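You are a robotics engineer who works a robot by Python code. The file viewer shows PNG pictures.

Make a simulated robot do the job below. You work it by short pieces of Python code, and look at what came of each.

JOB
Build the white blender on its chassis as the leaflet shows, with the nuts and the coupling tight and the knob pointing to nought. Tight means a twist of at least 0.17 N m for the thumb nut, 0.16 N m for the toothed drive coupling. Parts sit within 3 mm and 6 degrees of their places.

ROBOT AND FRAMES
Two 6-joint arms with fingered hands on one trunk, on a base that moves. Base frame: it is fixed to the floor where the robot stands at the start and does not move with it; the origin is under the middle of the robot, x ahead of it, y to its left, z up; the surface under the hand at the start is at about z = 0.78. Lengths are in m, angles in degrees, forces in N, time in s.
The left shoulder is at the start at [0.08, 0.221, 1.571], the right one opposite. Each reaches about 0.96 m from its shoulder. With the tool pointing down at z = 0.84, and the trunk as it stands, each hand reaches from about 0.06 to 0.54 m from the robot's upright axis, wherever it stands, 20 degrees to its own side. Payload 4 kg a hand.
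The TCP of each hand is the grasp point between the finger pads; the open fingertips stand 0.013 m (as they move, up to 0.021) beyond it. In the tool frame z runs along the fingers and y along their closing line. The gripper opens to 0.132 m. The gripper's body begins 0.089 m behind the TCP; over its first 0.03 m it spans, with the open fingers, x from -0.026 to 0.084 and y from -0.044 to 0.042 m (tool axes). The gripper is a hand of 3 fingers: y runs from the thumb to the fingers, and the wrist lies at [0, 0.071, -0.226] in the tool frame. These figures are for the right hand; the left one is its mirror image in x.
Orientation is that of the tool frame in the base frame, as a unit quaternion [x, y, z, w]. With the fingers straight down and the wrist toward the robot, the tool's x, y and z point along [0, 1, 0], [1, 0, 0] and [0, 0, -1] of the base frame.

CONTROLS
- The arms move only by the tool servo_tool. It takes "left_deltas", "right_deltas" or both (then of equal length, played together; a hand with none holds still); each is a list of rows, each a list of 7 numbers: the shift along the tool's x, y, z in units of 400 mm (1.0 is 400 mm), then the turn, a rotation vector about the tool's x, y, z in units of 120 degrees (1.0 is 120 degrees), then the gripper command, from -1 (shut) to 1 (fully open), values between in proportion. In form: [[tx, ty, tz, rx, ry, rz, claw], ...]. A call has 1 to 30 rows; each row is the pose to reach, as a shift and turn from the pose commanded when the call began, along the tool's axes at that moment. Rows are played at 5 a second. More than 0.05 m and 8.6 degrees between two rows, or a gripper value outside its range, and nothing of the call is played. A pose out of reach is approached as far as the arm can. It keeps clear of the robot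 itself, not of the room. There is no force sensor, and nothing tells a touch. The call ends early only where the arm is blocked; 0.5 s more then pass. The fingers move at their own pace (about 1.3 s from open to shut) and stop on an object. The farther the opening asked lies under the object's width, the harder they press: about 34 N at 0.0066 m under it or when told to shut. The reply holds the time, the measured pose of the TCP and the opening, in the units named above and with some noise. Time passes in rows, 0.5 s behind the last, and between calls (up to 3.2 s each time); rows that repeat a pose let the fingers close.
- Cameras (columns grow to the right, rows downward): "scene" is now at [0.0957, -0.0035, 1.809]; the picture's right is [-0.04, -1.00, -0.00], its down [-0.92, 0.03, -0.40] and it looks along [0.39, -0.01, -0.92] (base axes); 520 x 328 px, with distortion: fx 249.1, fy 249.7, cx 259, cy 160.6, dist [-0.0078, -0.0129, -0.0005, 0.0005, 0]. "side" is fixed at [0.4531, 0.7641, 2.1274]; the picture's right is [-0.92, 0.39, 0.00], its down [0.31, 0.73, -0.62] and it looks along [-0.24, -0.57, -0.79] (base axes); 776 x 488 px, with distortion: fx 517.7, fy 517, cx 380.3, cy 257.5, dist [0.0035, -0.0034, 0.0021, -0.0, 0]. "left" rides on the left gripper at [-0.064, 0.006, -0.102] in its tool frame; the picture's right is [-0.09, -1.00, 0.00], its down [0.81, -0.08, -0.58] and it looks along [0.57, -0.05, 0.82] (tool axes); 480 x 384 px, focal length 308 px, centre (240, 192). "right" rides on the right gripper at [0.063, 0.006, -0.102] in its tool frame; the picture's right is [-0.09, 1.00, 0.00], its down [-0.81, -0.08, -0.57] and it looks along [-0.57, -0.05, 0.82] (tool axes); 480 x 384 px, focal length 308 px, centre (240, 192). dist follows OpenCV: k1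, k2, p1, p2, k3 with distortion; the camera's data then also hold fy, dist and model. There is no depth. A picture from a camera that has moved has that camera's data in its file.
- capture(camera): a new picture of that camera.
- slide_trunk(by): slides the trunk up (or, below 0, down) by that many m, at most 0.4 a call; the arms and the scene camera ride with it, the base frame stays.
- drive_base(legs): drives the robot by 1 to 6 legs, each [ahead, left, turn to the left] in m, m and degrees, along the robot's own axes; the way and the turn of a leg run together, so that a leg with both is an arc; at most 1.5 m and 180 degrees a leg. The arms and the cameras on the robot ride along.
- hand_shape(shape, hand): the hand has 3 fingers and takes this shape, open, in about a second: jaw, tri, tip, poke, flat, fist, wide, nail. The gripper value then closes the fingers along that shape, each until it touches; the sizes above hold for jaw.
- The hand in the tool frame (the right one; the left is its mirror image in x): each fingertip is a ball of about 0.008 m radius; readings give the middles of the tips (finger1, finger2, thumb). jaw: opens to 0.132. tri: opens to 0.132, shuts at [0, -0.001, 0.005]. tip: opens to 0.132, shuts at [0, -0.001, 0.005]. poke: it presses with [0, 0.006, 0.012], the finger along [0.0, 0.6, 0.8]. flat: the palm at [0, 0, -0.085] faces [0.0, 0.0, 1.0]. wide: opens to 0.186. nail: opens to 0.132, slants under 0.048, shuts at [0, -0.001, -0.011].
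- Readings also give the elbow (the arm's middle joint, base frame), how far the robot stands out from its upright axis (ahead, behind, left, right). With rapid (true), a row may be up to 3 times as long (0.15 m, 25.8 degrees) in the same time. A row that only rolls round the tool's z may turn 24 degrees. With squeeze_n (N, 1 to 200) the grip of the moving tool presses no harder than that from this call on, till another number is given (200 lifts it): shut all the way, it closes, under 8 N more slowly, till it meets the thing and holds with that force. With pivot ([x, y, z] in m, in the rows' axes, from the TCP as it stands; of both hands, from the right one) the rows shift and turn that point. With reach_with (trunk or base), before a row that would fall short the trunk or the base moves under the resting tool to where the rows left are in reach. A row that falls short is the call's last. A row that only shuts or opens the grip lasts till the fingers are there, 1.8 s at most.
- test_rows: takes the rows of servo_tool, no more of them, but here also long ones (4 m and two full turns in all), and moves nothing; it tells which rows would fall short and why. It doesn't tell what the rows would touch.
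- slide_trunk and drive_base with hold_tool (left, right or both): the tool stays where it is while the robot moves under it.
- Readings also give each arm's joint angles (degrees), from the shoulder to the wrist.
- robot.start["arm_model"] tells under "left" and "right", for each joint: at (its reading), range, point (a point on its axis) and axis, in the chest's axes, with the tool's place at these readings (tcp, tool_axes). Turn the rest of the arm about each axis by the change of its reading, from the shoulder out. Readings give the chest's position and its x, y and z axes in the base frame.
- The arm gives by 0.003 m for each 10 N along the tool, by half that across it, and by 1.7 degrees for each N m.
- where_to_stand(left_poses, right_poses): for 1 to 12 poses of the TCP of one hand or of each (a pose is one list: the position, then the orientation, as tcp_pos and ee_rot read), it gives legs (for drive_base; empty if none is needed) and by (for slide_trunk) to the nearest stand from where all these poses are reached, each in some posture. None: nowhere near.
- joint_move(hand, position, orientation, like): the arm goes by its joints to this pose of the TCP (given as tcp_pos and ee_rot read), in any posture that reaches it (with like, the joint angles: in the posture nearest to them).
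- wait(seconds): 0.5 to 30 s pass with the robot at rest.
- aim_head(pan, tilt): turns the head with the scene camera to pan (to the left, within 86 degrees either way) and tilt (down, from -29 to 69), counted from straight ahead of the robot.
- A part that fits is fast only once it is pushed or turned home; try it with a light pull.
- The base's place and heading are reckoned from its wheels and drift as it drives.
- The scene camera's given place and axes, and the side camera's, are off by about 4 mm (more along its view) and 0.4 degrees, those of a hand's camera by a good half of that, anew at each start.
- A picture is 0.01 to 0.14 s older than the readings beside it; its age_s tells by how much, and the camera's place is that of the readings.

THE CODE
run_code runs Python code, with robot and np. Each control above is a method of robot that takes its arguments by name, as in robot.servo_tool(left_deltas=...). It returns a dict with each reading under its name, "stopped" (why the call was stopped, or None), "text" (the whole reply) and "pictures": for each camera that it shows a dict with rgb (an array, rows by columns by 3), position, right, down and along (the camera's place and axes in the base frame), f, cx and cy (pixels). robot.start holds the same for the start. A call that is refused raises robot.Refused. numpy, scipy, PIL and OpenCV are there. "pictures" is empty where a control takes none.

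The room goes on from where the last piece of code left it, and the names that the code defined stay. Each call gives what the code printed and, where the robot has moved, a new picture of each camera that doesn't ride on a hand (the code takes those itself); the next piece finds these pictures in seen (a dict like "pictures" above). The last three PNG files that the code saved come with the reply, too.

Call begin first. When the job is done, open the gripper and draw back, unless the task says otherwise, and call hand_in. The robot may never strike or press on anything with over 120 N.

Request:
begin()

```text
The code runs in /workdir/runs/start0.
t: 0.0
left_tcp_pos: [0.6249, 0.135, 0.9866]
left_ee_rot: [0.707, 0.707, 0.0, 0.001]
left_finger_gap: 0.1321
left_shape: jaw
left_fingertips: [[-0.0121, 0.0742, 0.0054], [0.0121, 0.0741, 0.0049], [0.0002, -0.0744, 0.0043]]
left_joint angles: [-8.0, 45.3, 0.0, 30.6, 5.6, -115.3, 8.5]
left_elbow: [0.3713, 0.1798, 1.3321]
right_tcp_pos: [0.5689, -0.4001, 0.9428]
right_ee_rot: [0.707, 0.708, -0.001, 0.0]
right_finger_gap: 0.1322
right_shape: jaw
right_fingertips: [[0.0112, 0.0737, 0.0048], [-0.0116, 0.0744, 0.0057], [-0.0005, -0.0751, 0.0039]]
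right_joint angles: [17.8, 39.3, 0.0, 34.0, -12.1, -111.4, -18.3]
right_elbow: [0.3343, -0.3051, 1.3046]
trunk travel left (down, up): [-0.824, 0.016]
robot x, y, heading: [0.0012, 0.0026, -0.0]
stands out: [0.753, 0.29, 0.301, 0.449]
chest position: [0.0055, -0.0015, 1.5694]
chest axes: [[1.0, 0.0, -0.0036], [0.0, 1.0, 0.0007], [0.0036, -0.0007, 1.0]]
head pan, tilt: [-2.0, 66.5]
at 0 s; pictures: scene, side
```

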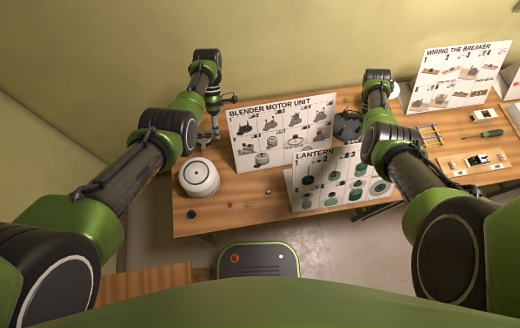

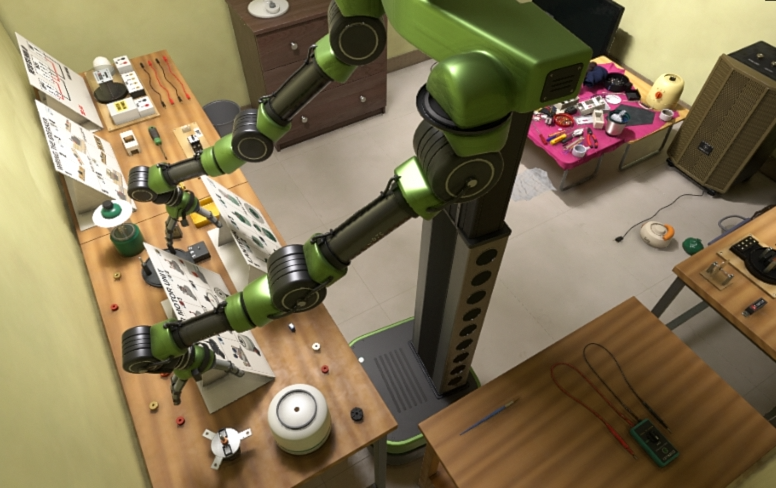

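```python
from PIL import Image
import numpy as np, cv2, json
print(robot.start.keys())
print(robot.start['arm_model'])
def save(rgb,name,scale=1,crop=None):
    im=Image.fromarray(np.asarray(rgb).astype(np.uint8))
    if crop: im=im.crop(crop)
    if scale!=1: im=im.resize((int(im.width*scale),int(im.height*scale)),Image.LANCZOS)
    im.save(name)
P=robot.start['pictures']
print({k:{kk:vv for kk,vv in v.items() if kk!='rgb'} for k,v in P.items()})
save(P['scene']['rgb'],'a.png',5,(160,70,400,240))
r=robot.capture(camera='left'); save(r['pictures']['left']['rgb'],'b.png',2)
print({kk:vv for kk,vv in r['pictures']['left'].items() if kk!='rgb'})
r=robot.capture(camera='right'); save(r['pictures']['right']['rgb'],'c.png',2)
print(r.keys())
```

```text
dict_keys(['stopped', 'text', 't', 'left_tcp_pos', 'left_ee_rot', 'left_finger_gap', 'left_shape', 'left_fingertips', 'left_joint angles', 'left_elbow', 'right_tcp_pos', 'right_ee_rot', 'right_finger_gap', 'right_shape', 'right_fingertips', 'right_joint angles', 'right_elbow', 'trunk travel left (down, up)', 'robot x, y, heading', 'stands out', 'chest position', 'chest axes', 'head pan, tilt', 'pictures', 'arm_model'])
{'left': {'at': [-7.97, 45.33, 0.0, 30.62, 5.63, -115.29, 8.55], 'range': [[-107.0, 107.0], [-66.0, 124.0], [0.0, 0.0], [2.0, 147.0], [-164.0, 164.0], [-115.0, 115.0], [-172.0, 172.0]], 'point': [[0.0739, 0.2221, 0.1039], [0.0743, 0.222, 0.0002], [0.1538, 0.2108, -0.0785], [0.3657, 0.1812, -0.2353], [0.4619, 0.1677, -0.2983], [0.6856, 0.1364, -0.354], [0.641, 0.1363, -0.408]], 'axis': [[-0.0036, 0.0007, 1.0], [-0.1386, -0.9903, 0.0002], [0.0, 0.0, 0.0], [-0.1386, -0.9903, 0.0002], [-0.9616, 0.1346, 0.2392], [-0.1147, -0.9888, 0.0955], [0.6363, 0.0007, 0.7714]], 'slides': [False, False, False, False, False, False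, False], 'tcp': [0.6168, 0.1361, -0.5802], 'tool_axes': [[0.0, 1.0, -0.001], [1.0, 0.0, 0.0084], [0.0084, -0.001, -1.0]]}, 'right': {'at': [17.78, 39.32, 0.0, 33.98, -12.11, -111.36, -18.27], 'range': [[-107.0, 107.0], [-66.0, 124.0], [0.0, 0.0], [2.0, 147.0], [-164.0, 164.0], [-115.0, 115.0], [-172.0, 172.0]], 'point': [[0.0739, -0.2196, 0.1042], [0.0743, -0.2197, 0.0006], [0.1425, -0.2415, -0.0862], [0.3295, -0.3014, -0.2645], [0.4192, -0.3301, -0.332], [0.6315, -0.3981, -0.398], [0.5869, -0.3982, -0.4519]], 'axis': [[0.0036, -0.0007, -1.0], [-0.3053, -0.9523, -0.0004], [0.0, 0.0, 0.0], [-0.3053, -0.9523, -0.0004], [0.9131, -0.2926, -0.2839], [-0.2418, -0.9493, 0.2008], [-0.6383, -0.0002, -0.7698]], 'slides': [False, False, False, False, False, False, False], 'tcp': [0.5621, -0.3983, -0.624], 'tool_axes': [[0.0004, 1.0, -0.0007], [1.0, -0.0004, 0.0058], [0.0058, -0.0007, -1.0]]}}
{'scene': {'position': array([ 0.0957, -0.0035,  1.809 ]), 'right': array([-3.540e-02, -9.994e-01, -6.000e-04]), 'down': array([-0.9181,  0.0328, -0.3951]), 'along': array([ 0.3948, -0.0134, -0.9187]), 'f': 249.1, 'cx': 259.0, 'cy': 160.6, 'fy': 249.7, 'dist': array([-0.0078, -0.0129, -0.0005,  0.0005,  0.    ]), 'model': 'radial', 'age_s': 0.038}, 'right': {'position': array([ 0.575 , -0.3377,  1.044 ]), 'right': array([ 0.9956, -0.0943, -0.002 ]), 'down': array([-0.0763, -0.816 ,  0.5731]), 'along': array([-0.0557, -0.5704, -0.8195]), 'f': 308.0, 'cx': 240.0, 'cy': 192.0, 'age_s': 0.035}, 'left': {'position': array([0.6284, 0.0725, 1.0881]), 'right': array([-0.9958, -0.0917,  0.    ]), 'down': array([-0.0749,  0.8147,  0.5751]), 'along': array([-0.0528,  0.5727, -0.818 ]), 'f': 308.0, 'cx': 240.0, 'cy': 192.0, 'age_s': 0.044}, 'side': {'position': array([0.4531, 0.7641, 2.1274]), 'right': array([-0.9213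,  0.3888,  0.    ]), 'down': array([ 0.3064,  0.7259, -0.6158]), 'along': array([-0.2394, -0.5673, -0.7879]), 'f': 517.7, 'cx': 380.3, 'cy': 257.5, 'fy': 517.0, 'dist': array([ 0.0035, -0.0034,  0.0021, -0.    ,  0.    ]), 'model': 'radial', 'age_s': 0.104}}
{'position': array([0.6284, 0.0725, 1.0881]), 'right': array([-0.9958, -0.0917,  0.    ]), 'down': array([-0.0749,  0.8147,  0.5751]), 'along': array([-0.0528,  0.5727, -0.818 ]), 'f': 308.0, 'cx': 240.0, 'cy': 192.0, 'age_s': 0.044}
dict_keys(['stopped', 'text', 'taken', 'pictures'])
at 0 s; pictures: a.png, b.png, c.png
```

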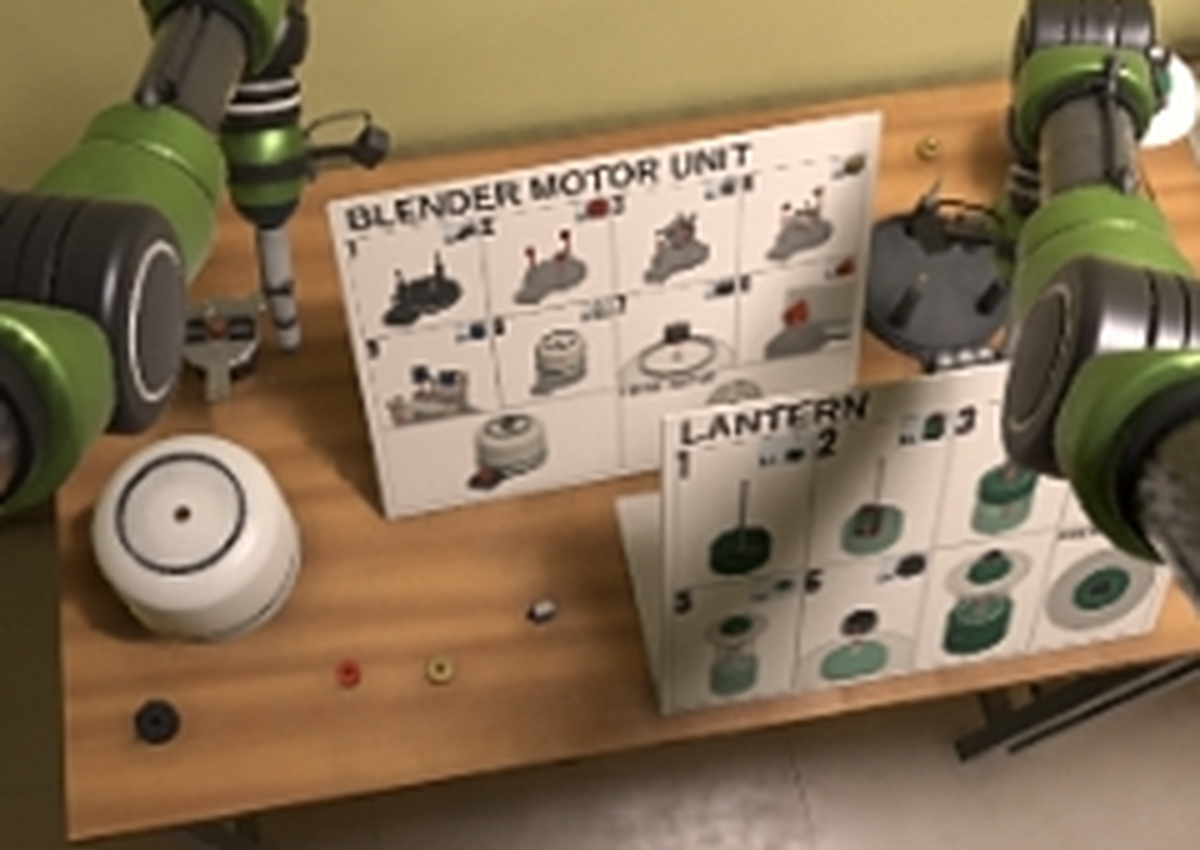

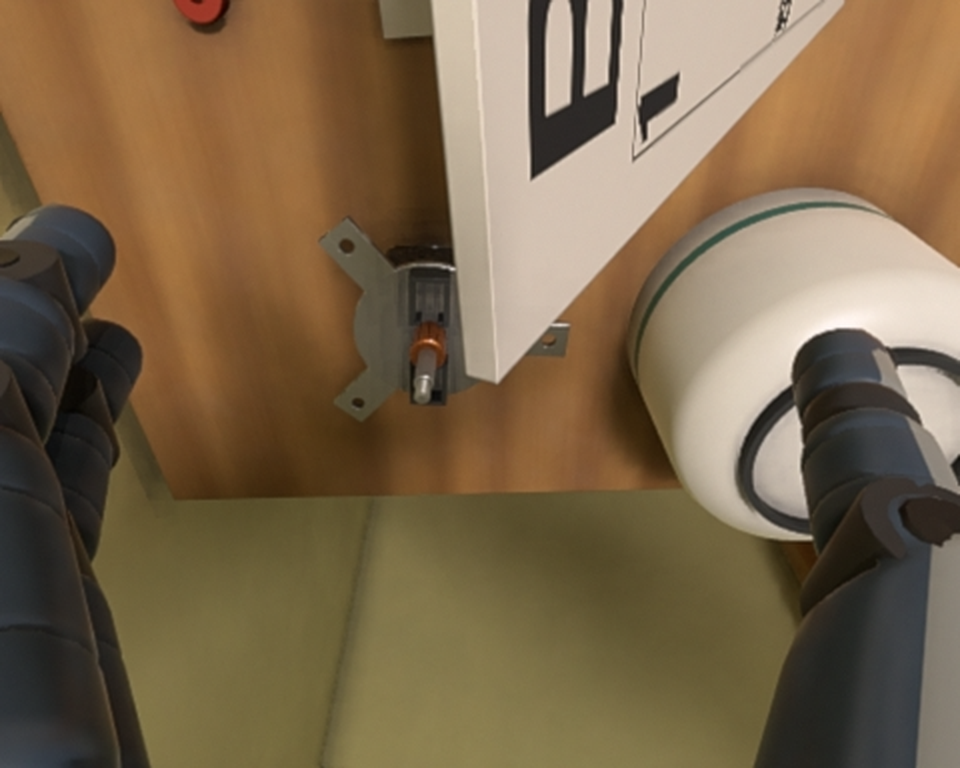

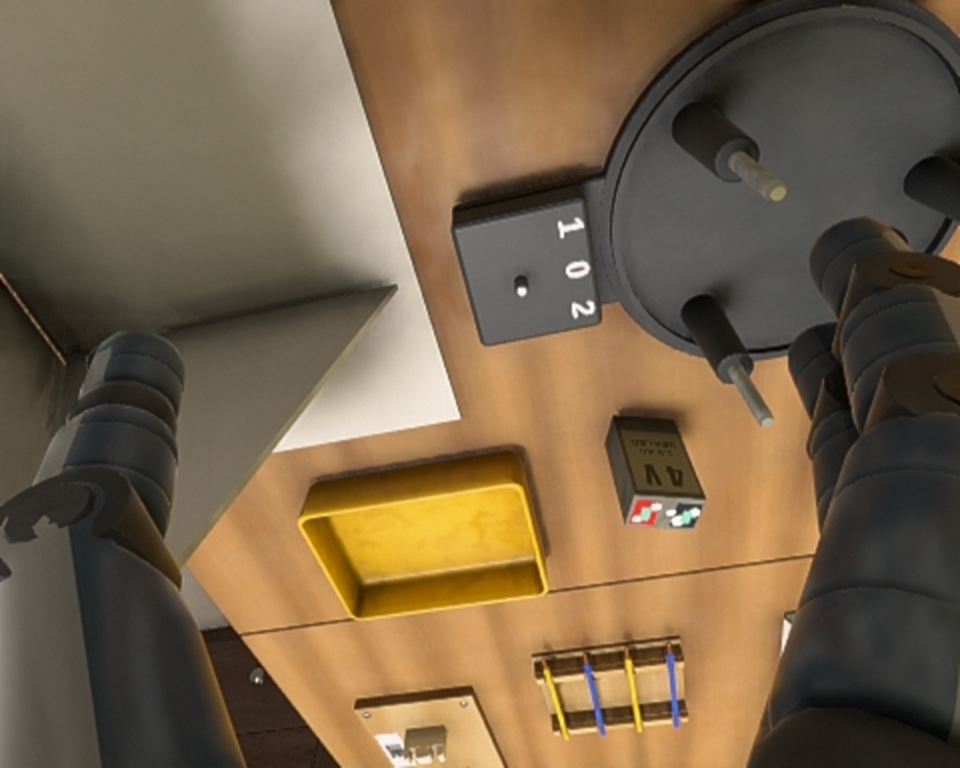

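```python
import time
from scipy.spatial.transform import Rotation as Rot
np.set_printoptions(precision=4,suppress=True,linewidth=160)
def K(c):
    return np.array([[c['f'],0,c['cx']],[0,c.get('fy',c['f']),c['cy']],[0,0,1.]])
def Rc(c): return np.array([c['right'],c['down'],c['along']],float)
def ray(c,u,v):
    d=np.array(c.get('dist',np.zeros(5)),float)
    p=cv2.undistortPoints(np.array([[[u,v]]],float),K(c),d)[0,0]
    w=Rc(c).T@np.array([p[0],p[1],1.]); return w/np.linalg.norm(w)
def onz(c,u,v,z):
    w=ray(c,u,v); o=np.array(c['position']); return o+w*(z-o[2])/w[2]
def proj(c,X):
    X=np.atleast_2d(np.array(X,float)); Y=(X-np.array(c['position']))@Rc(c).T
    d=np.array(c.get('dist',np.zeros(5)),float)
    p,_=cv2.projectPoints(Y,np.zeros(3),np.zeros(3),K(c),d); return p[:,0].squeeze()
def tri(obs):
    A=np.zeros((3,3));b=np.zeros(3)
    for c,u,v in obs:
        w=ray(c,u,v);M=np.eye(3)-np.outer(w,w);A+=M;b+=M@np.array(c['position'])
    X=np.linalg.solve(A,b)
    return X,[np.round(proj(c,X)-np.array([u,v]),1) for c,u,v in obs]
S0=P['scene'];D0=P['side'];L0=P['left'];R0=P['right']
save(D0['rgb'],'a.png',4,(60,170,330,420))
save(D0['rgb'],'b.png',4,(110,290,410,488))
for n,(u,v) in dict(coupling=(191.3,214.3),red=(229.5,204.5),yel=(248,203.7),clip=(268.5,192),yel2=(345.6,99.5),corner=(174,238)).items():
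    print(n,onz(S0,u,v,0.785))
for n,(u,v) in dict(coupling=(357,414),red=(324,369),yel=(316,346.5),clip=(292,327),y2=(153,406),r2=(181,421),y3=(117,276),r3=(114,307)).items():
    print(n,onz(D0,u,v,0.785))
print(tri([(S0,191.3,214.3),(D0,357,414)]),tri([(S0,229.5,204.5),(D0,324,369)]),tri([(S0,248,203.7),(D0,316,346.5)]))
```

```text
coupling [0.3065 0.2677 0.785 ]
red [0.3418 0.1113 0.785 ]
yel [0.3424 0.0343 0.785 ]
clip [ 0.3896 -0.0536  0.785 ]
yel2 [ 0.8521 -0.4634  0.785 ]
corner [0.2151 0.3298 0.785 ]
coupling [0.3077 0.2603 0.785 ]
red [0.3461 0.1031 0.785 ]
yel [0.3444 0.027  0.785 ]
clip [ 0.3895 -0.0626  0.785 ]
y2 [0.804  0.0261 0.785 ]
r2 [0.7417 0.097  0.785 ]
y3 [ 0.8503 -0.4618  0.785 ]
r3 [ 0.8704 -0.343   0.785 ]
(array([0.3067, 0.2645, 0.7935]), [array([ 0.3, -0.5]), array([0.8, 0.1])]) (array([0.3435, 0.1088, 0.7924]), [array([ 0.4, -0.8]), array([1.3, 0.2])]) (array([0.3428, 0.0328, 0.7929]), [array([ 0.3, -0.5]), array([0.9, 0.2])])
at 0 s; pictures: a.png, b.png
```

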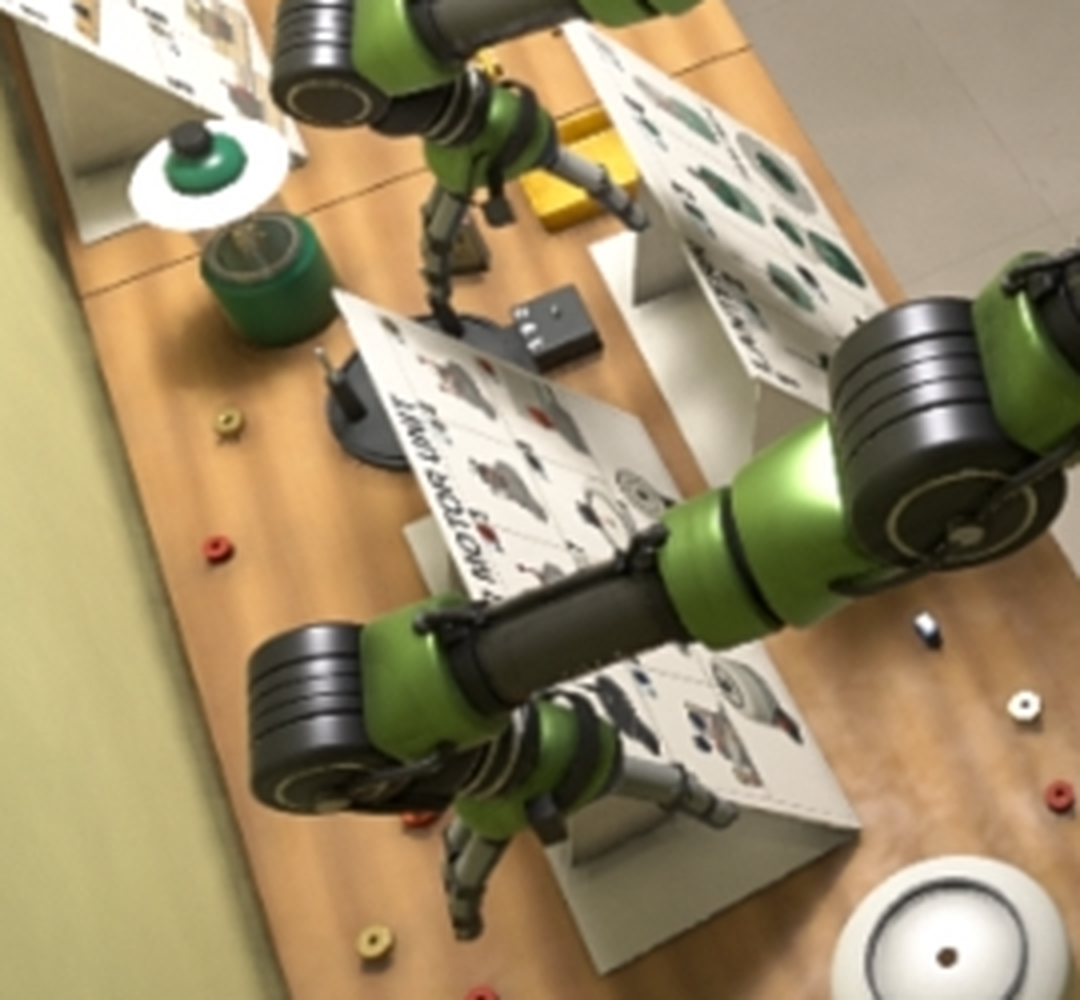

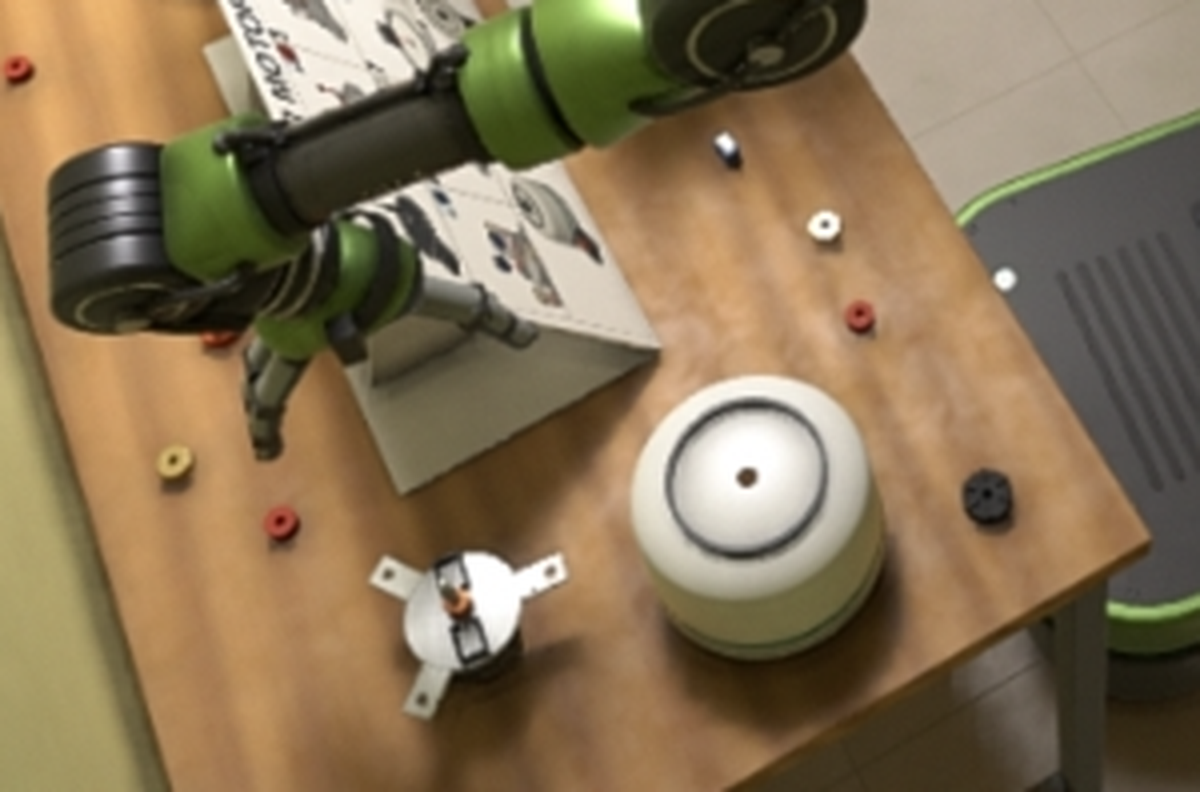

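```python
print('BL topright',tri([(S0,336.4,92.4),(D0,143.75,242.5)]))
print('BL botleft',tri([(S0,237.6,173.8),(D0,275,377)]))
print('BL topleft',tri([(S0,226,110.4),(L0,248,190)]))
print('BL foot backleft',onz(D0,110+402/4,290+492/4,0.785), 'backright',onz(D0,60+405/4,170+528/4,0.785), 'front right',onz(D0,60+640/4,170+415/4,0.785))
print('LA topleft',tri([(S0,160+662/5,70+417/5),(D0,60+755/4,170+377/4)]))
print('LA botleft',onz(S0,160+665/5,70+713/5,0.785),'foot back left',onz(S0,160+616/5,70+497/5,0.785),'back right',onz(D0,60+590/4,170+245/4,0.785),onz(R0,230,209,0.785))
print('LA topright',onz(D0,60+565/4,170+25/4,1.0))
print('shell top',tri([(S0,160+181/5,70+513/5),(D0,110+747/4,290+477/4)]))
print('motor top',tri([(L0,211,197),(D0,110+447/4,290+588/4)]))
print('knob shaft',tri([(R0,261,145),(D0,60+556/4,170+310/4)]))
print('table',onz(S0,174,238,0.78),onz(S0,390,199,0.78),onz(L0,87,249,0.78))
```

```text
BL topright (array([ 0.697 , -0.3189,  1.0401]), [array([-0.1,  0.2]), array([-0.2, -0.1])])
BL botleft (array([0.4776, 0.076 , 0.788 ]), [array([ 0.3, -0.5]), array([0.9, 0.2])])
BL topleft (array([0.6246, 0.0986, 1.0496]), [array([-0.1, -0. ]), array([ 1.4, -1.9])])
BL foot backleft [0.6658 0.1057 0.785 ] backright [ 0.7346 -0.3051  0.785 ] front right [ 0.5451 -0.3419  0.785 ]
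LA topleft (array([ 0.4497, -0.1301,  1.0417]), [array([ 0.3, -0.5]), array([0.7, 0.3])])
LA botleft [ 0.2989 -0.1498  0.785 ] foot back left [ 0.4898 -0.1235  0.785 ] back right [ 0.5462 -0.5385  0.785 ] [ 0.5447 -0.539   0.785 ]
LA topright [ 0.5038 -0.5676  1.    ]
shell top (array([0.45  , 0.2315, 0.8895]), [array([ 0.2, -0.4]), array([0.7, 0.2])])
motor top (array([0.6379, 0.2233, 0.8828]), [array([ 0.7, -0. ]), array([-0.2,  0.1])])
knob shaft (array([ 0.5825, -0.4533,  0.8117]), [array([ 1.7, -0.4]), array([ 0.4, -0.2])])
table [0.2157 0.3314 0.78  ] [ 0.3418 -0.5657  0.78  ] [0.8137 0.4055 0.78  ]
at 0 s; pictures: none, as the robot has not moved
```

```python
from scipy.optimize import least_squares
from scipy.spatial.transform import Slerp
AM=robot.start['arm_model']
ST={'r':robot.start}
def upd(r):
    if 'left_tcp_pos' in r: ST['r']=r
    return r
def meas(h,r=None):
    r=r or ST['r']; return np.array(r[h+'_tcp_pos'],float),Rot.from_quat(r[h+'_ee_rot']).as_matrix()
def chest(r=None):
    r=r or ST['r']; C=np.array(r['chest axes'],float).T
    return np.array(r['chest position'],float),Rot.from_matrix(C).as_matrix()
def fk(h,q,full=False):
    m=AM[h]; R=np.eye(3); t=np.zeros(3); pts=[]
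    for i in range(7):
        p=np.array(m['point'][i]); a=np.array(m['axis'][i])
        pts.append(R@p+t)
        if i==2: continue
        Ri=Rot.from_rotvec(a/np.linalg.norm(a)*np.radians(q[i]-m['at'][i])).as_matrix()
        t=t+R@(p-Ri@p); R=R@Ri
    T=R@np.array(m['tcp'])+t; A=R@np.array(m['tool_axes']).T
    return (T,A,pts) if full else (T,A)
IDX=[0,1,3,4,5,6]
def ik(h,p,R,q0=None,ch=None):
    cp,cR=ch or chest(); pl=cR.T@(np.array(p)-cp); Rl=cR.T@R
    rg=np.array(AM[h]['range'])[IDX]
    if q0 is None: q0=ST['r'][h+'_joint angles']
    x0=np.clip(np.array(q0,float)[IDX],rg[:,0]+.01,rg[:,1]-.01)
    def f(x):
        q=np.zeros(7);q[IDX]=x;T,A=fk(h,q)
        return np.r_[(T-pl)*1000,Rot.from_matrix(A@Rl.T).as_rotvec()*200]
    s=least_squares(f,x0,bounds=(rg[:,0],rg[:,1]),max_nfev=60)
    q=np.zeros(7);q[IDX]=s.x
    return q,np.linalg.norm(s.fun)
RD=np.array([[0,1,0],[1,0,0],[0,0,-1.]]).T
def Rz(a): return Rot.from_euler('z',a,degrees=True).as_matrix()
def Rax(ax,a): ax=np.array(ax,float); return Rot.from_rotvec(ax/np.linalg.norm(ax)*np.radians(a)).as_matrix()
def down(yaw): return Rz(yaw)@RD
def yaw_of(R): return np.degrees(np.arctan2(R[1,1],R[0,1]))
CMD={h:meas(h) for h in('left','right')}
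GR={'left':1.0,'right':1.0}
def sync(h=None):
    for k in ([h] if h else ['left','right']): CMD[k]=meas(k)
def rows_for(h,poses):
    p0,R0_=CMD[h]; out=[]
    for p,R,g in poses:
        out.append(list(R0_.T@(np.array(p)-p0)/0.4)+list(np.degrees(Rot.from_matrix(R0_.T@R).as_rotvec())/120)+[float(g)])
    return [[float(x) for x in r] for r in out]
def interp(p0,R0_,p1,R1,step=0.04,astep=8.0,n=None):
    rv=Rot.from_matrix(R1@R0_.T).as_rotvec()
    if n is None: n=max(1,int(np.ceil(np.linalg.norm(p1-p0)/step-1e-6)),int(np.ceil(np.degrees(np.linalg.norm(rv))/astep-1e-6)))
    return [(p0+(p1-p0)*k/n,Rot.from_rotvec(rv*k/n).as_matrix()@R0_) for k in range(1,n+1)]
def status(h):
    r=ST['r'];p,R=meas(h);pc,Rc_=CMD[h]
    e=np.degrees(Rot.from_matrix(R@Rc_.T).as_rotvec())
    return f"{h} t={r['t']} p={p} yaw={yaw_of(R):.1f} err_mm={np.round((p-pc)*1000,1)} rot_err={np.round(e,1)} gap={r[h+'_finger_gap']} q={r[h+'_joint angles']}"
def play(h,poses,verbose=True,**kw):
    i=0
    while i<len(poses):
        ch=[];
        for ps in poses[i:i+30]:
            if ch and np.degrees(Rot.from_matrix(CMD[h][1].T@ps[1]).magnitude())>170: break
            ch.append(ps)
        r=upd(robot.servo_tool(**{h+'_deltas':rows_for(h,ch)},**kw))
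        i+=len(ch)
        CMD[h]=(np.array(ch[-1][0],float),ch[-1][1]); GR[h]=ch[-1][2]
        if r['stopped'] :
            print('STOPPED',r['stopped']); print(r['text'][:600]); print(status(h)); sync(h); raise RuntimeError('stopped')
    if verbose: print(status(h))
    return r
def move(h,p=None,R=None,g=None,step=0.04,astep=8.0,d=None,hold=0,**kw):
    p0,R0_=CMD[h]
    p=p0.copy() if p is None else np.array(p,float)
    if d is not None: p=p+np.array(d,float)
    R=R0_ if R is None else R
    g=GR[h] if g is None else g
    ps=[(a,b,g) for a,b in interp(p0,R0_,p,R,step,astep)]
    return play(h,ps+[ps[-1]]*hold,**kw)
def cap(c,name=None,scale=2,crop=None):
    x=robot.capture(camera=c)['pictures'][c]
    if name: save(x['rgb'],name,scale,crop)
    return x
for h in('left','right'):
    T,A=fk(h,ST['r'][h+'_joint angles']);cp,cR=chest();print(cR@T+cp,meas(h)[0])
    for yaw in (0,45,90,135,170,-45,-90,-135,-170):
        q0=np.array(ST['r'][h+'_joint angles']);q0[6]+=yaw*(1 if h=='right' else -1)*0
        print(h,yaw,*ik(h,meas(h)[0]+[0,0,.1],down(yaw)))
print(robot.test_rows(left_deltas=[[0,0,-0.1/0.4,0,0,0,1]])['text'])
```

```text
[0.6197 0.1348 0.9867] [0.6249 0.135  0.9866]
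left 0 [  -7.8999   66.6395    0.        2.        5.4687 -114.6996    8.113 ] 29.333652634555577
left 45 [  -3.9638   36.1689    0.       60.9034   34.8187 -115.       63.4197] 36.96080969147912
left 90 [  -1.5575   27.3718    0.       78.7058   40.9305 -101.2693  101.6515] 1.7223903169657742e-13
left 135 [ -4.1044  19.7386   0.      90.5272  25.3838 -79.0217 141.2748] 2.877021264704774e-13
left 170 [ -7.0063  17.2459   0.      93.9069   5.929  -71.0566 172.    ] 19.64371461747453
left -45 [ -12.8571   66.371     0.        2.      -21.0505 -110.6587  -32.1464] 36.149474423769256
left -90 [ -15.9889   31.026     0.       72.7386  -41.361  -110.7364  -86.8102] 2.926339233898899e-13
left -135 [ -15.3063   22.3201    0.       86.6402  -33.9959  -86.9968 -124.6449] 5.646566551831041e-13
left -170 [ -12.4243   65.8874    0.        2.      -20.1918  -57.6243 -148.7447] 117.76290554520706
[ 0.5651 -0.3994  0.9431] [ 0.5689 -0.4001  0.9428]
right 0 [  17.6939   62.2226    0.        2.      -11.8268 -110.7554  -17.2295] 37.49767983484528
right 45 [  13.5531   27.8256    0.       70.229   -37.5721 -115.      -70.3809] 5.381804283188024
right 90 [  12.472    19.1977    0.       83.8874  -38.9066  -92.1972 -107.8621] 1.6678193350309257e-13
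right 135 [  16.3606   12.4884    0.       93.3267  -19.0826  -70.4918 -150.6962] 1.0344461372633408e-12
right 170 [  15.6686   10.3261    0.       95.1417   -8.3318  -64.2786 -172.    ] 53.182473038235564
right -45 [  23.0566   62.1696    0.        2.       14.5532 -110.0775   21.2959] 38.68468852189696
right -90 [  27.0488   27.2217    0.       71.6042   38.7951 -113.9672   74.4123] 6.210027567876781e-13
right -135 [ 27.541   18.2834   0.      85.2262  37.8168 -89.501  111.9481] 4.581380528348629e-13
right -170 [ 25.9717  60.962    0.       2.      31.3918 -59.486  129.4392] 118.6734896972484
left hand would fall short: row 1 (row 1: joint 5 at its end (1 is at the shoulder); short by 0.097 m and 0.0 degrees; no clear posture reaches the last pose from here; with reach_with the robot looks for a place from which the rows are in reach)
left fingertips at the last pose, as now bent (base frame): [[0.695, 0.124, 1.083], [0.695, 0.148, 1.083], [0.546, 0.136, 1.084]]
at 0 s; pictures: scene, side
```

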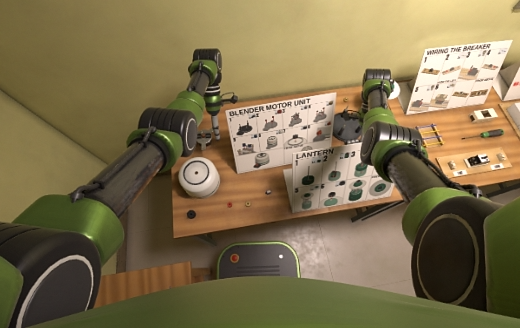

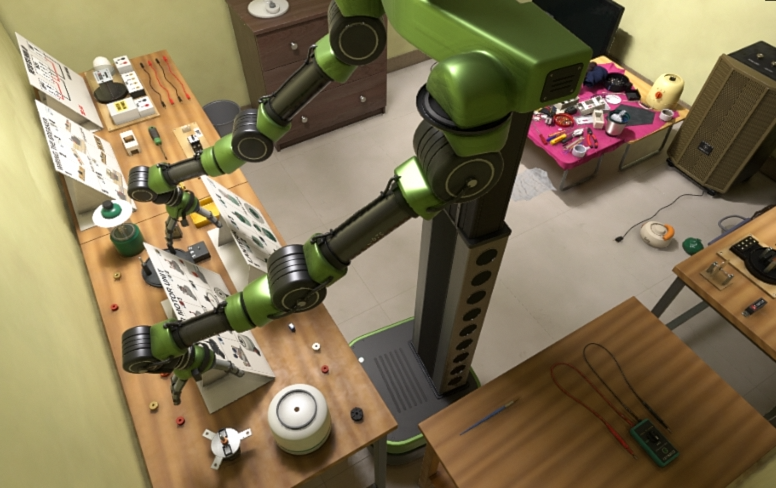

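```python
from scipy.spatial import cKDTree
def quad(a,b,c,d,s=0.006):
    a,b,c,d=map(np.array,(a,b,c,d)); n=int(np.linalg.norm(b-a)/s)+2; m=int(max(np.linalg.norm(d-a),np.linalg.norm(c-b))/s)+2
    u,v=np.meshgrid(np.linspace(0,1,n),np.linspace(0,1,m));u=u.reshape(-1,1);v=v.reshape(-1,1)
    return (a*(1-u)+b*u)*(1-v)+(d*(1-u)+c*u)*v
def cyl(c,r,z0,z1,s=0.006):
    out=[]
    for z in np.linspace(z0,z1,int((z1-z0)/s)+2):
        a=np.linspace(0,2*np.pi,int(2*np.pi*r/s)+4);out.append(np.c_[c[0]+r*np.cos(a),c[1]+r*np.sin(a),a*0+z])
    for rr in np.arange(0,r,s):
        a=np.linspace(0,2*np.pi,int(2*np.pi*rr/s)+4);out.append(np.c_[c[0]+rr*np.cos(a),c[1]+rr*np.sin(a),a*0+z1])
    return np.vstack(out)
def leaflet(bl,br,tl,tr):
    bl,br,tl,tr=map(np.array,(bl,br,tl,tr)); mb=(bl+br)/2; mt=(tl+tr)/2
    u=np.r_[(mt-mb)[:2],0];u/=np.linalg.norm(u)
    return np.vstack([quad(bl,br,tr,tl),quad(mb,mb+u*0.17,mb+(mt-mb)*0.8,mb+(mt-mb)*0.8),quad(bl,br,br+u*.19,bl+u*.19)])
OB={'BL':leaflet((0.4776,0.076,0.785),(0.545,-0.342,0.785),(0.6246,0.0986,1.048),(0.697,-0.319,1.045)),
    'LA':leaflet((0.299,-0.150,0.785),(0.357,-0.567,0.785),(0.45,-0.13,1.045),(0.507,-0.547,1.045)),
    'wall':quad((0.83,0.6,0.7),(1.06,-0.9,0.7),(1.06,-0.9,1.6),(0.83,0.6,1.6),0.015),
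    'shell':cyl((0.45,0.231),0.075,0.78,0.895),'motor':cyl((0.638,0.223),0.035,0.78,0.885)}
print('lantern',tri([(S0,160+1172/5,70+70/5),(D0,60+190/4,170+140/4)]), onz(D0,60+278/4,170+300/4,0.785))
print('wall foot',onz(D0,60+0/4,170+50/4,0.78),onz(D0,110+172/4,488,0.78))
print('base front',onz(S0,258,242,0.25),onz(S0,218,260,0.25),onz(S0,299,260,0.25))
TREES={}
def retree():
    TREES.clear(); TREES.update({k:cKDTree(v) for k,v in OB.items()})
retree()
def hand_spheres(h,gap=0.132):
    s=1 if h=='right' else -1; L=[]
    def seg(a,b,r0,r1,n=6):
        for t in np.linspace(0,1,n): L.append(np.r_[np.array(a)*(1-t)+np.array(b)*t,r0*(1-t)+r1*t])
    yt=gap/2+0.008; yk=max(0.045,yt-0.012)
    for x in(-0.012,0.012):
        seg((x,yt,0.005),(x*1.2,yk,-0.045),0.009,0.013); seg((x*1.2,yk,-0.045),(x,0.025,-0.1),0.013,0.015)
    seg((0,-yt,0.004),(0,-yk,-0.045),0.009,0.013); seg((0,-yk,-0.045),(0,-0.025,-0.1),0.013,0.015)
    seg((0,0,-0.125),(0,0.071,-0.226),0.045,0.06)
    seg((s*0.03,0.006,-0.11),(s*0.066,0.006,-0.108),0.022,0.024,3)
    return np.array(L)
def clearance(h,p,R,q=None,gap=0.132,skip=(),ch=None,extra=None):
    H=hand_spheres(h,gap)
    if extra is not None: H=np.vstack([H,extra])
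    X=H[:,:3]@R.T+p; rad=H[:,3]
    if q is not None:
        cp,cR=ch or chest();T,A,pts=fk(h,q,True);pts=[cR@x+cp for x in pts]
        Y=np.vstack([np.linspace(pts[3],pts[5],10),np.linspace(pts[1],pts[3],8)]);X=np.vstack([X,Y]);rad=np.r_[rad,np.full(18,0.06)]
    best=(9,None,None)
    for k,t in TREES.items():
        if k in skip: continue
        d=t.query(X)[0]-rad;i=d.argmin()
        if d[i]<best[0]: best=(round(d[i],3),k,int(i))
    return best
def check(h,way,gap=0.132,skip=(),start=None,q=None,ch=None,extra=None,quiet=False):
    p0,R0_=start or CMD[h]; q=ST['r'][h+'_joint angles'] if q is None else q; ok=True;out=[]
    for p,R in way:
        worst=(9,);we=0;mm=999
        for a,b in interp(p0,R0_,np.array(p,float),R,0.02,6):
            q,e=ik(h,a,b,q,ch);we=max(we,e);c=clearance(h,a,b,q,gap,skip,ch,extra)
            rg=np.array(AM[h]['range'])[IDX];mm=min(mm,np.min(np.minimum(q[IDX]-rg[:,0],rg[:,1]-q[IDX])))
            if c[0]<worst[0]:worst=c
        if not quiet: print(' ->',np.round(p,3),'ikerr %.1f margin %.0f'%(we,mm),'clear',worst,'q',np.round(q))
        out.append((we,mm,worst,q))
        p0,R0_=np.array(p,float),R
    return out
Rv=Rz(9)@Rax((0,1,0),-20)@down(-90)
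check('left',[((0.60,0.22,0.985),down(0)),((0.45,0.25,1.0),down(0)),((0.40,0.2,1.08),down(-81)),((0.42,0.0,1.08),Rv)]);
check('right',[((0.58,-0.42,0.97),down(20)),((0.59,-0.43,1.0),down(50)),((0.6,-0.43,1.12),down(90))],gap=0.03);
print(clearance('right',*CMD['right']),clearance('left',*CMD['left']))
```

```text
lantern (array([ 0.8036, -0.615 ,  0.9485]), [array([-0.4,  0.4]), array([-0.6, -0.5])]) [ 0.799  -0.5796  0.785 ]
wall foot [ 1.0047 -0.9995  0.78  ] [0.834  0.2367 0.78  ]
base front [ 0.2374 -0.0014  0.25  ] [0.1452 0.235  0.25  ] [ 0.1287 -0.2367  0.25  ]
 -> [0.6   0.22  0.985] ikerr 16.7 margin 0 clear (np.float64(0.022), 'BL', 44) q [  -0.   47.    0.   26.    0. -115.    0.]
 -> [0.45 0.25 1.  ] ikerr 103.8 margin 0 clear (np.float64(0.06), 'BL', 44) q [   4.   52.    0.    2.   -3. -115.   -4.]
 -> [0.4  0.2  1.08] ikerr 187.4 margin 0 clear (np.float64(0.047), 'BL', 54) q [ -16.   54.    0.    2.  -38. -115.  -64.]
 -> [0.42 0.   1.08] ikerr 187.4 margin 0 clear (np.float64(0.048), 'BL', 54) q [ -48.   56.    0.    2.  -36. -115.  -20.]
 -> [ 0.58 -0.42  0.97] ikerr 0.0 margin 4 clear (np.float64(0.039), 'LA', 33) q [  17.   39.    0.   39.  -24. -110.  -39.]
 -> [ 0.59 -0.43  1.  ] ikerr 0.0 margin 5 clear (np.float64(0.04), 'LA', 31) q [  16.   33.    0.   55.  -37. -104.  -69.]
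 -> [ 0.6  -0.43  1.12] ikerr 0.0 margin 11 clear (np.float64(0.058), 'LA', 29) q [  15.   27.    0.   84.  -39.  -98. -115.]
(np.float64(0.033), 'LA', 29) (np.float64(0.023), 'BL', 44)
at 0 s; pictures: none, as the robot has not moved
```

```python
def fkw(h,q,ch=None):
    cp,cR=ch or chest();T,A=fk(h,q);return cR@T+cp,Rot.from_matrix(cR@A).as_matrix()
def ikbest(h,p,R,qref=None,ch=None,flip=False):
    qref=np.array(ST['r'][h+'_joint angles'] if qref is None else qref,float); sols=[]
    for q7 in (None,-140,-70,70,140):
        q0=qref.copy()
        if q7 is not None: q0[1]=25;q0[3]=80;q0[4]=0;q0[5]=-80;q0[6]=q7
        q,e=ik(h,p,R,q0,ch); sols.append((e>0.5,np.abs(q-qref).sum() if e<=.5 else e,q,e))
        if q7 is None and e<0.5 and np.abs(q-qref).max()<90: break
    s=min(sols,key=lambda s:s[:2]); return s[2],s[3]
def jplan(h,way,gap=None,skip=(),extra=None,step=0.04,astep=7.5):
    gap=ST['r'][h+'_finger_gap'] if gap is None else gap
    p0,R0_=CMD[h]; q,e=ik(h,p0,R0_); poses=[]; ok=True;cmin=9
    for p,R in way:
        p=np.array(p,float); q1,e=ikbest(h,p,R,q)
        a0,b0=fkw(h,q); dp=p0-a0; dr=Rot.from_matrix(R0_@b0.T).as_rotvec()
        n=2
        while True:
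            seg=[(p0,R0_,q)]
            for k in range(1,n+1):
                t=k/n;qq=q+(q1-q)*t;a,b=fkw(h,qq);seg.append((a+dp*(1-t),Rot.from_rotvec(dr*(1-t)).as_matrix()@b,qq))
            if all(np.linalg.norm(s[0]-u[0])<=step and np.degrees(Rot.from_matrix(s[1]@u[1].T).magnitude())<=astep for s,u in zip(seg[:-1],seg[1:])): break
            n+=1
        c=min((clearance(h,a,b,qq,gap,skip,None,extra) for a,b,qq in seg[1:]),key=lambda c:c[0])
        print(' ->',np.round(p,3),'ikerr %.1f'%e,'n',n,'clear',c,'q',np.round(q1),'zmin %.3f'%min(s[0][2] for s in seg))
        ok&=e<0.5;cmin=min(cmin,c[0]); poses+=[(a,b,GR[h]) for a,b,_ in seg[1:]]; p0,R0_,q=seg[-1]
    return poses,ok,cmin
def jgo(h,way,minclear=0.015,**kw):
    poses,ok,c=jplan(h,way,**kw)
    if not ok or c<minclear: raise RuntimeError('plan not ok')
    return play(h,poses)
def campose(h,campos,look,yaw_hint):
    # tool pose so that the camera sits at campos and looks at look; orientation nearest to yaw_hint (a rotation matrix)
    s=1 if h=='right' else -1
    al=np.array([-0.57*s,-0.05,0.82]);al/=np.linalg.norm(al);cp=np.array([0.0635*s,0.006,-0.102])
    d=np.array(look,float)-np.array(campos,float);d/=np.linalg.norm(d)
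    a=yaw_hint@al;v=np.cross(a,d);ang=np.arctan2(np.linalg.norm(v),a@d)
    R=(Rot.from_rotvec(v/np.linalg.norm(v)*ang).as_matrix() if ang>1e-6 else np.eye(3))@yaw_hint
    return np.array(campos)-R@cp,R
BLn=np.array([-0.855,-0.138,0.5])
def BLpt(s,t): # s: 0 left..1 right; t: 0 bottom..1 top
    bl,br,tl,tr=map(np.array,((0.4776,0.076,0.785),(0.545,-0.342,0.785),(0.6246,0.0986,1.048),(0.697,-0.319,1.045)))
    return (bl*(1-s)+br*s)*(1-t)+(tl*(1-s)+tr*s)*t
v1=campose('left',BLpt(0.25,0.6)+BLn*0.22+[0,0,.02],BLpt(0.25,0.58),down(-81))
print(v1)
pl=jplan('left',[((0.63,0.23,1.02),Rax((0,1,0),-20)@down(0)),((0.5,0.25,1.12),Rax((0,1,0),-30)@down(-81)),v1])
pr=jplan('right',[((0.58,-0.42,0.97),down(20)),((0.59,-0.43,1.0),down(50)),((0.62,-0.45,1.14),down(90))])
```

```text
(array([ 0.488 , -0.0302,  0.9971]), array([[ 0.9363,  0.113 ,  0.3324],
       [ 0.1134, -0.9934,  0.0183],
       [ 0.3323,  0.0205, -0.943 ]]))
 -> [0.63 0.23 1.02] ikerr 10.6 n 3 clear (np.float64(0.023), 'BL', 44) q [   1.   25.    0.   73.   -0. -115.   -1.] zmin 0.985
 -> [0.5  0.25 1.12] ikerr 0.0 n 12 clear (np.float64(0.064), 'BL', 0) q [ -7.  -6.   0. 124. -42. -99. -77.] zmin 1.013
 -> [ 0.488 -0.03   0.997] ikerr 0.0 n 9 clear (np.float64(0.027), 'LA', 5) q [ -44.   14.    0.   82.  -41. -113.  -43.] zmin 0.997
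 -> [ 0.58 -0.42  0.97] ikerr 0.0 n 3 clear (np.float64(0.027), 'LA', 29) q [  17.   39.    0.   39.  -24. -110.  -39.] zmin 0.943
 -> [ 0.59 -0.43  1.  ] ikerr 0.0 n 5 clear (np.float64(0.03), 'LA', 29) q [  16.   33.    0.   55.  -37. -104.  -69.] zmin 0.970
 -> [ 0.62 -0.45  1.14] ikerr 0.0 n 6 clear (np.float64(0.049), 'BL', 12) q [  16.   32.    0.   80.  -38.  -97. -116.] zmin 1.000
at 0 s; pictures: none, as the robot has not moved
```

```python
jgo('left',[((0.66,0.23,1.02),Rax((0,1,0),-25)@down(0)),((0.5,0.25,1.13),Rax((0,1,0),-30)@down(-81))])
v1=campose('left',BLpt(0.25,0.6)+BLn*0.22+[0,0,.04],BLpt(0.25,0.58),down(-81))
jgo('left',[v1])
robot.wait(seconds=0.5)
Lf1=cap('left'); save(Lf1['rgb'][::-1,::-1],'a.png',2.5)
```

```text
-> [0.66 0.23 1.02] ikerr 0.0 n 4 clear (np.float64(0.025), 'BL', 44) q [   1.   27.    0.   69.   -0. -112.   -1.] zmin 0.986
 -> [0.5  0.25 1.13] ikerr 0.0 n 12 clear (np.float64(0.067), 'BL', 0) q [  -7.   -5.    0.  125.  -43. -100.  -78.] zmin 1.020
left t=3.9 p=[0.4969 0.2504 1.1317] yaw=-82.4 err_mm=[-3.1  0.4  1.7] rot_err=[ 0.1  0.1 -0.2] gap=0.1321 q=[-7.2, -5.8, 0.0, 125.9, -42.6, -99.9, -78.5]
 -> [ 0.483 -0.031  1.011] ikerr 4.5 n 60 clear (np.float64(0.026), 'LA', 4) q [-42.  15.   0.  83. 141. 115. 133.] zmin 1.009
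Traceback (most recent call last):
  File "code7", line 4, in <module>
    jgo('left',[v1])
    ~~~^^^^^^^^^^^^^
  File "code6", line 31, in jgo
    if not ok or c<minclear: raise RuntimeError('plan not ok')
                             ^^^^^^^^^^^^^^^^^^^^^^^^^^^^^^^^^
RuntimeError: plan not ok
at 4 s; pictures: scene, side
```

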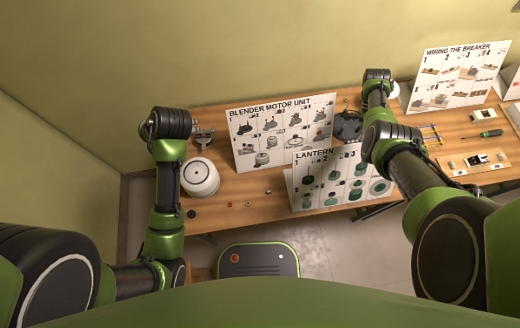

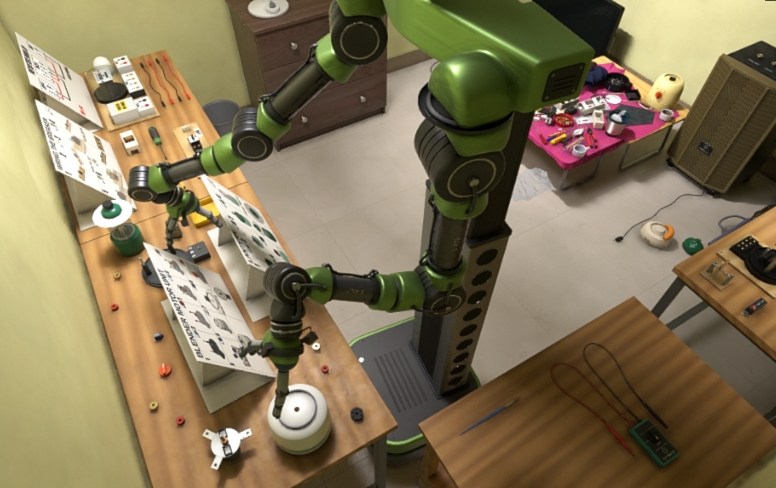

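```python
def margin(h,q):
    rg=np.array(AM[h]['range'])[IDX];return float(np.min(np.minimum(q[IDX]-rg[:,0],rg[:,1]-q[IDX])))
def findview(h,campos,look,hint,rolls=(0,-15,15,-30,30,-45,45,-60,60,-90,90),minc=0.02,gap=None):
    gap=ST['r'][h+'_finger_gap'] if gap is None else gap
    p,R=campose(h,campos,look,hint);d=np.array(look,float)-np.array(campos,float)
    for a in rolls:
        p,R2=campose(h,campos,look,Rax(d,a)@R);q,e=ik(h,p,R2);c=clearance(h,p,R2,q,gap)
        if e<.5 and margin(h,q)>5 and c[0]>minc: print('roll',a,c,np.round(q));return p,R2
    raise RuntimeError('no view')
def upright(c):
    # rotate a picture so that base z points up
    a=np.degrees(np.arctan2(c['right'][2],-c['down'][2]))
    return np.asarray(Image.fromarray(c['rgb']).resize((1200,960),Image.LANCZOS).rotate(a,Image.BICUBIC,expand=False))
v1=findview('left',BLpt(0.25,0.6)+BLn*0.22+[0,0.01,.03],BLpt(0.25,0.58),down(-81))
jgo('left',[v1])
robot.wait(seconds=0.5)
Lf1=cap('left'); save(Lf1['rgb'][::-1,::-1],'a.png',2.5)
```

```text
roll -30 (np.float64(0.051), 'LA', 3) [ -35.    6.    0.   95.  -17. -108.  -27.]
 -> [ 0.487 -0.029  1.004] ikerr 0.0 n 9 clear (np.float64(0.051), 'LA', 3) q [ -35.    6.    0.   95.  -17. -108.  -27.] zmin 1.004
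left t=7.1 p=[ 0.4796 -0.0261  1.0061] yaw=-65.3 err_mm=[-7.1  2.5  1.7] rot_err=[0.  0.1 0.1] gap=0.1321 q=[-35.5, 4.7, 0.0, 97.5, -17.4, -108.8, -26.9]
at 8 s; pictures: scene, side, a.png
```

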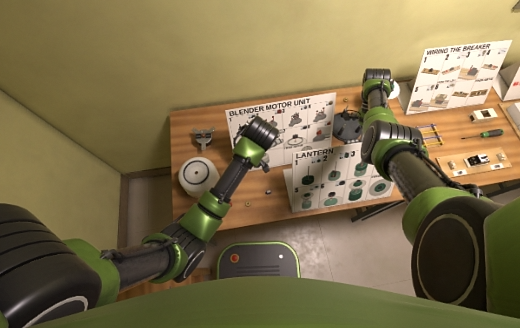

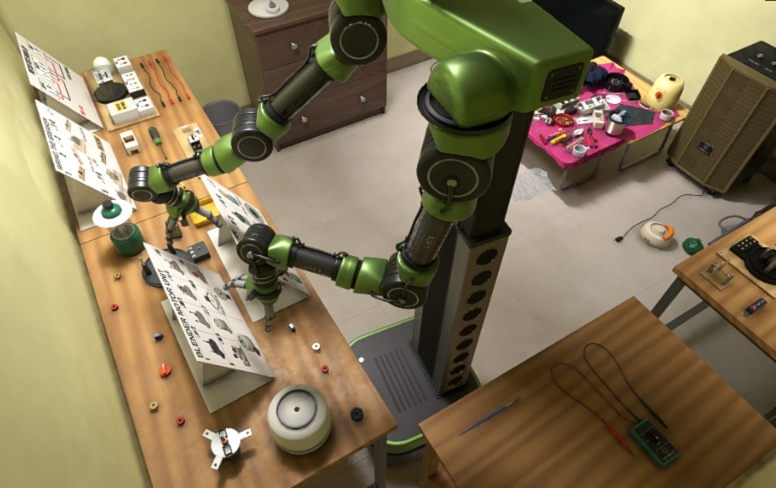

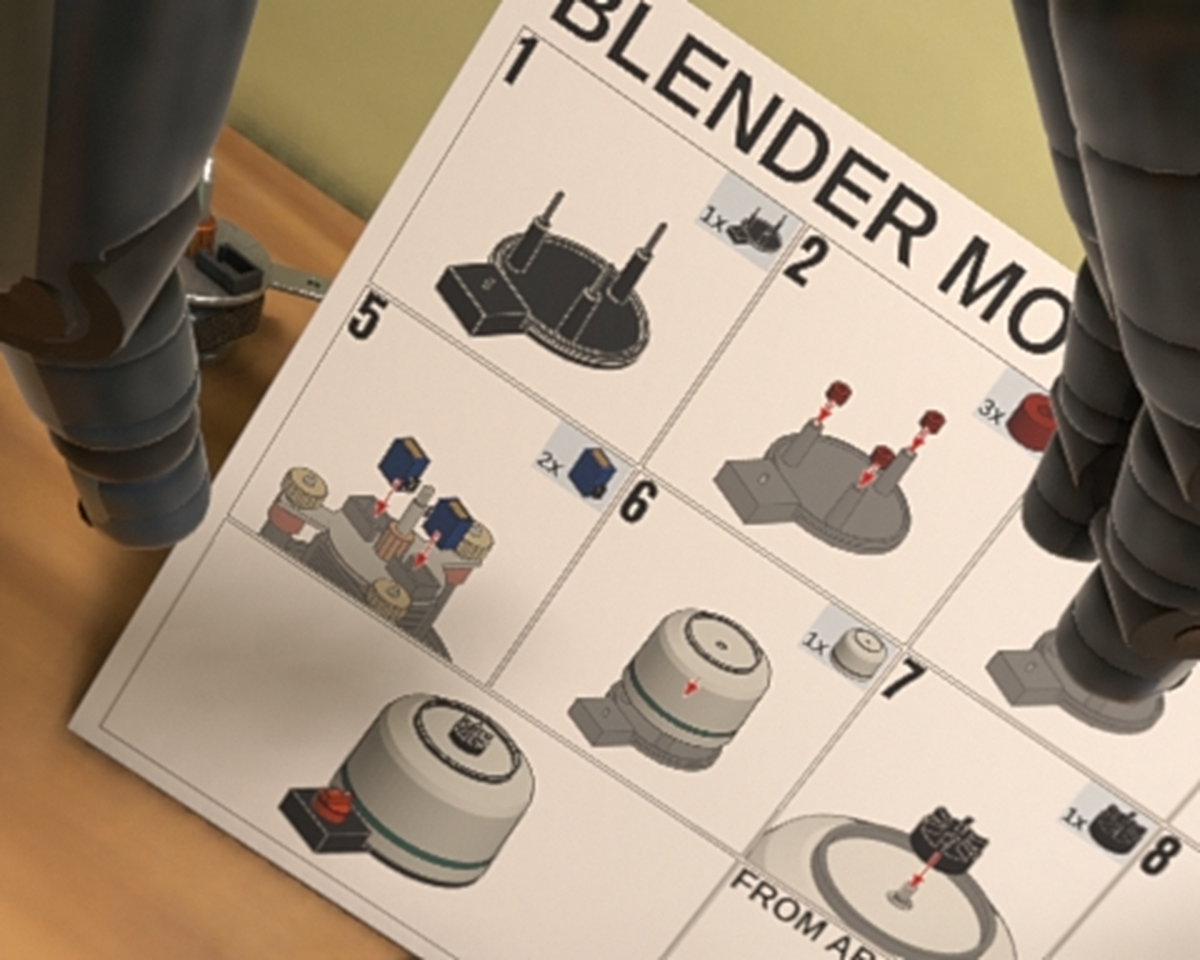

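```python
def wait(s=0.5): return upd(robot.wait(seconds=s))
r=wait(0.5); print(status('left')); print(status('right')); print(r['text'])
def rectify(c,s0,s1,t0,t1,ppm=3000):
    W=int((s1-s0)*0.423*ppm);H=int((t1-t0)*0.30*ppm)
    src=np.array([proj(c,BLpt(s,t)) for s,t in((s0,t1),(s1,t1),(s1,t0),(s0,t0))],np.float32)-0.5
    M=cv2.getPerspectiveTransform(src,np.array([[0,0],[W,0],[W,H],[0,H]],np.float32))
    return cv2.warpPerspective(c['rgb'],M,(W,H),flags=cv2.INTER_CUBIC)
save(rectify(Lf1,0,0.6,0,1,4000),'a.png')
```

```text
left t=8.1 p=[ 0.48   -0.0265  1.0062] yaw=-65.3 err_mm=[-6.7  2.1  1.8] rot_err=[0.  0.1 0.1] gap=0.1321 q=[-35.5, 4.8, 0.0, 97.5, -17.4, -108.8, -26.9]
right t=8.1 p=[ 0.5686 -0.3992  0.9422] yaw=0.1 err_mm=[-0.3  0.9 -0.6] rot_err=[ 0.2  0.  -0. ] gap=0.1322 q=[17.7, 39.7, 0.0, 33.2, -12.1, -111.1, -18.2]
t: 8.1
left_tcp_pos: [0.48, -0.0265, 1.0062]
left_ee_rot: [0.939, 0.233, 0.161, 0.196]
left_finger_gap: 0.1321
left_shape: jaw
left_fingertips: [[-0.0121, 0.0742, 0.0054], [0.0121, 0.0741, 0.0049], [0.0002, -0.0744, 0.0043]]
left_joint angles: [-35.5, 4.8, 0.0, 97.5, -17.4, -108.8, -26.9]
left_elbow: [0.1353, 0.1799, 1.2016]
right_tcp_pos: [0.5686, -0.3992, 0.9422]
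right_ee_rot: [0.707, 0.708, 0.0, -0.001]
right_finger_gap: 0.1322
right_shape: jaw
right_fingertips: [[0.0112, 0.0737, 0.0048], [-0.0116, 0.0744, 0.0057], [-0.0005, -0.0751, 0.0039]]
right_joint angles: [17.7, 39.7, 0.0, 33.2, -12.1, -111.1, -18.2]
right_elbow: [0.335, -0.3039, 1.308]
trunk travel left (down, up): [-0.824, 0.016]
robot x, y, heading: [0.0012, 0.0026, -0.0]
stands out: [0.702, 0.29, 0.319, 0.449]
chest position: [0.004, -0.0009, 1.5701]
chest axes: [[1.0, 0.0, -0.0026], [0.0, 1.0, 0.001], [0.0026, -0.001, 1.0]]
head pan, tilt: [-2.0, 66.5]
at 8 s; pictures: scene, side, a.png
```

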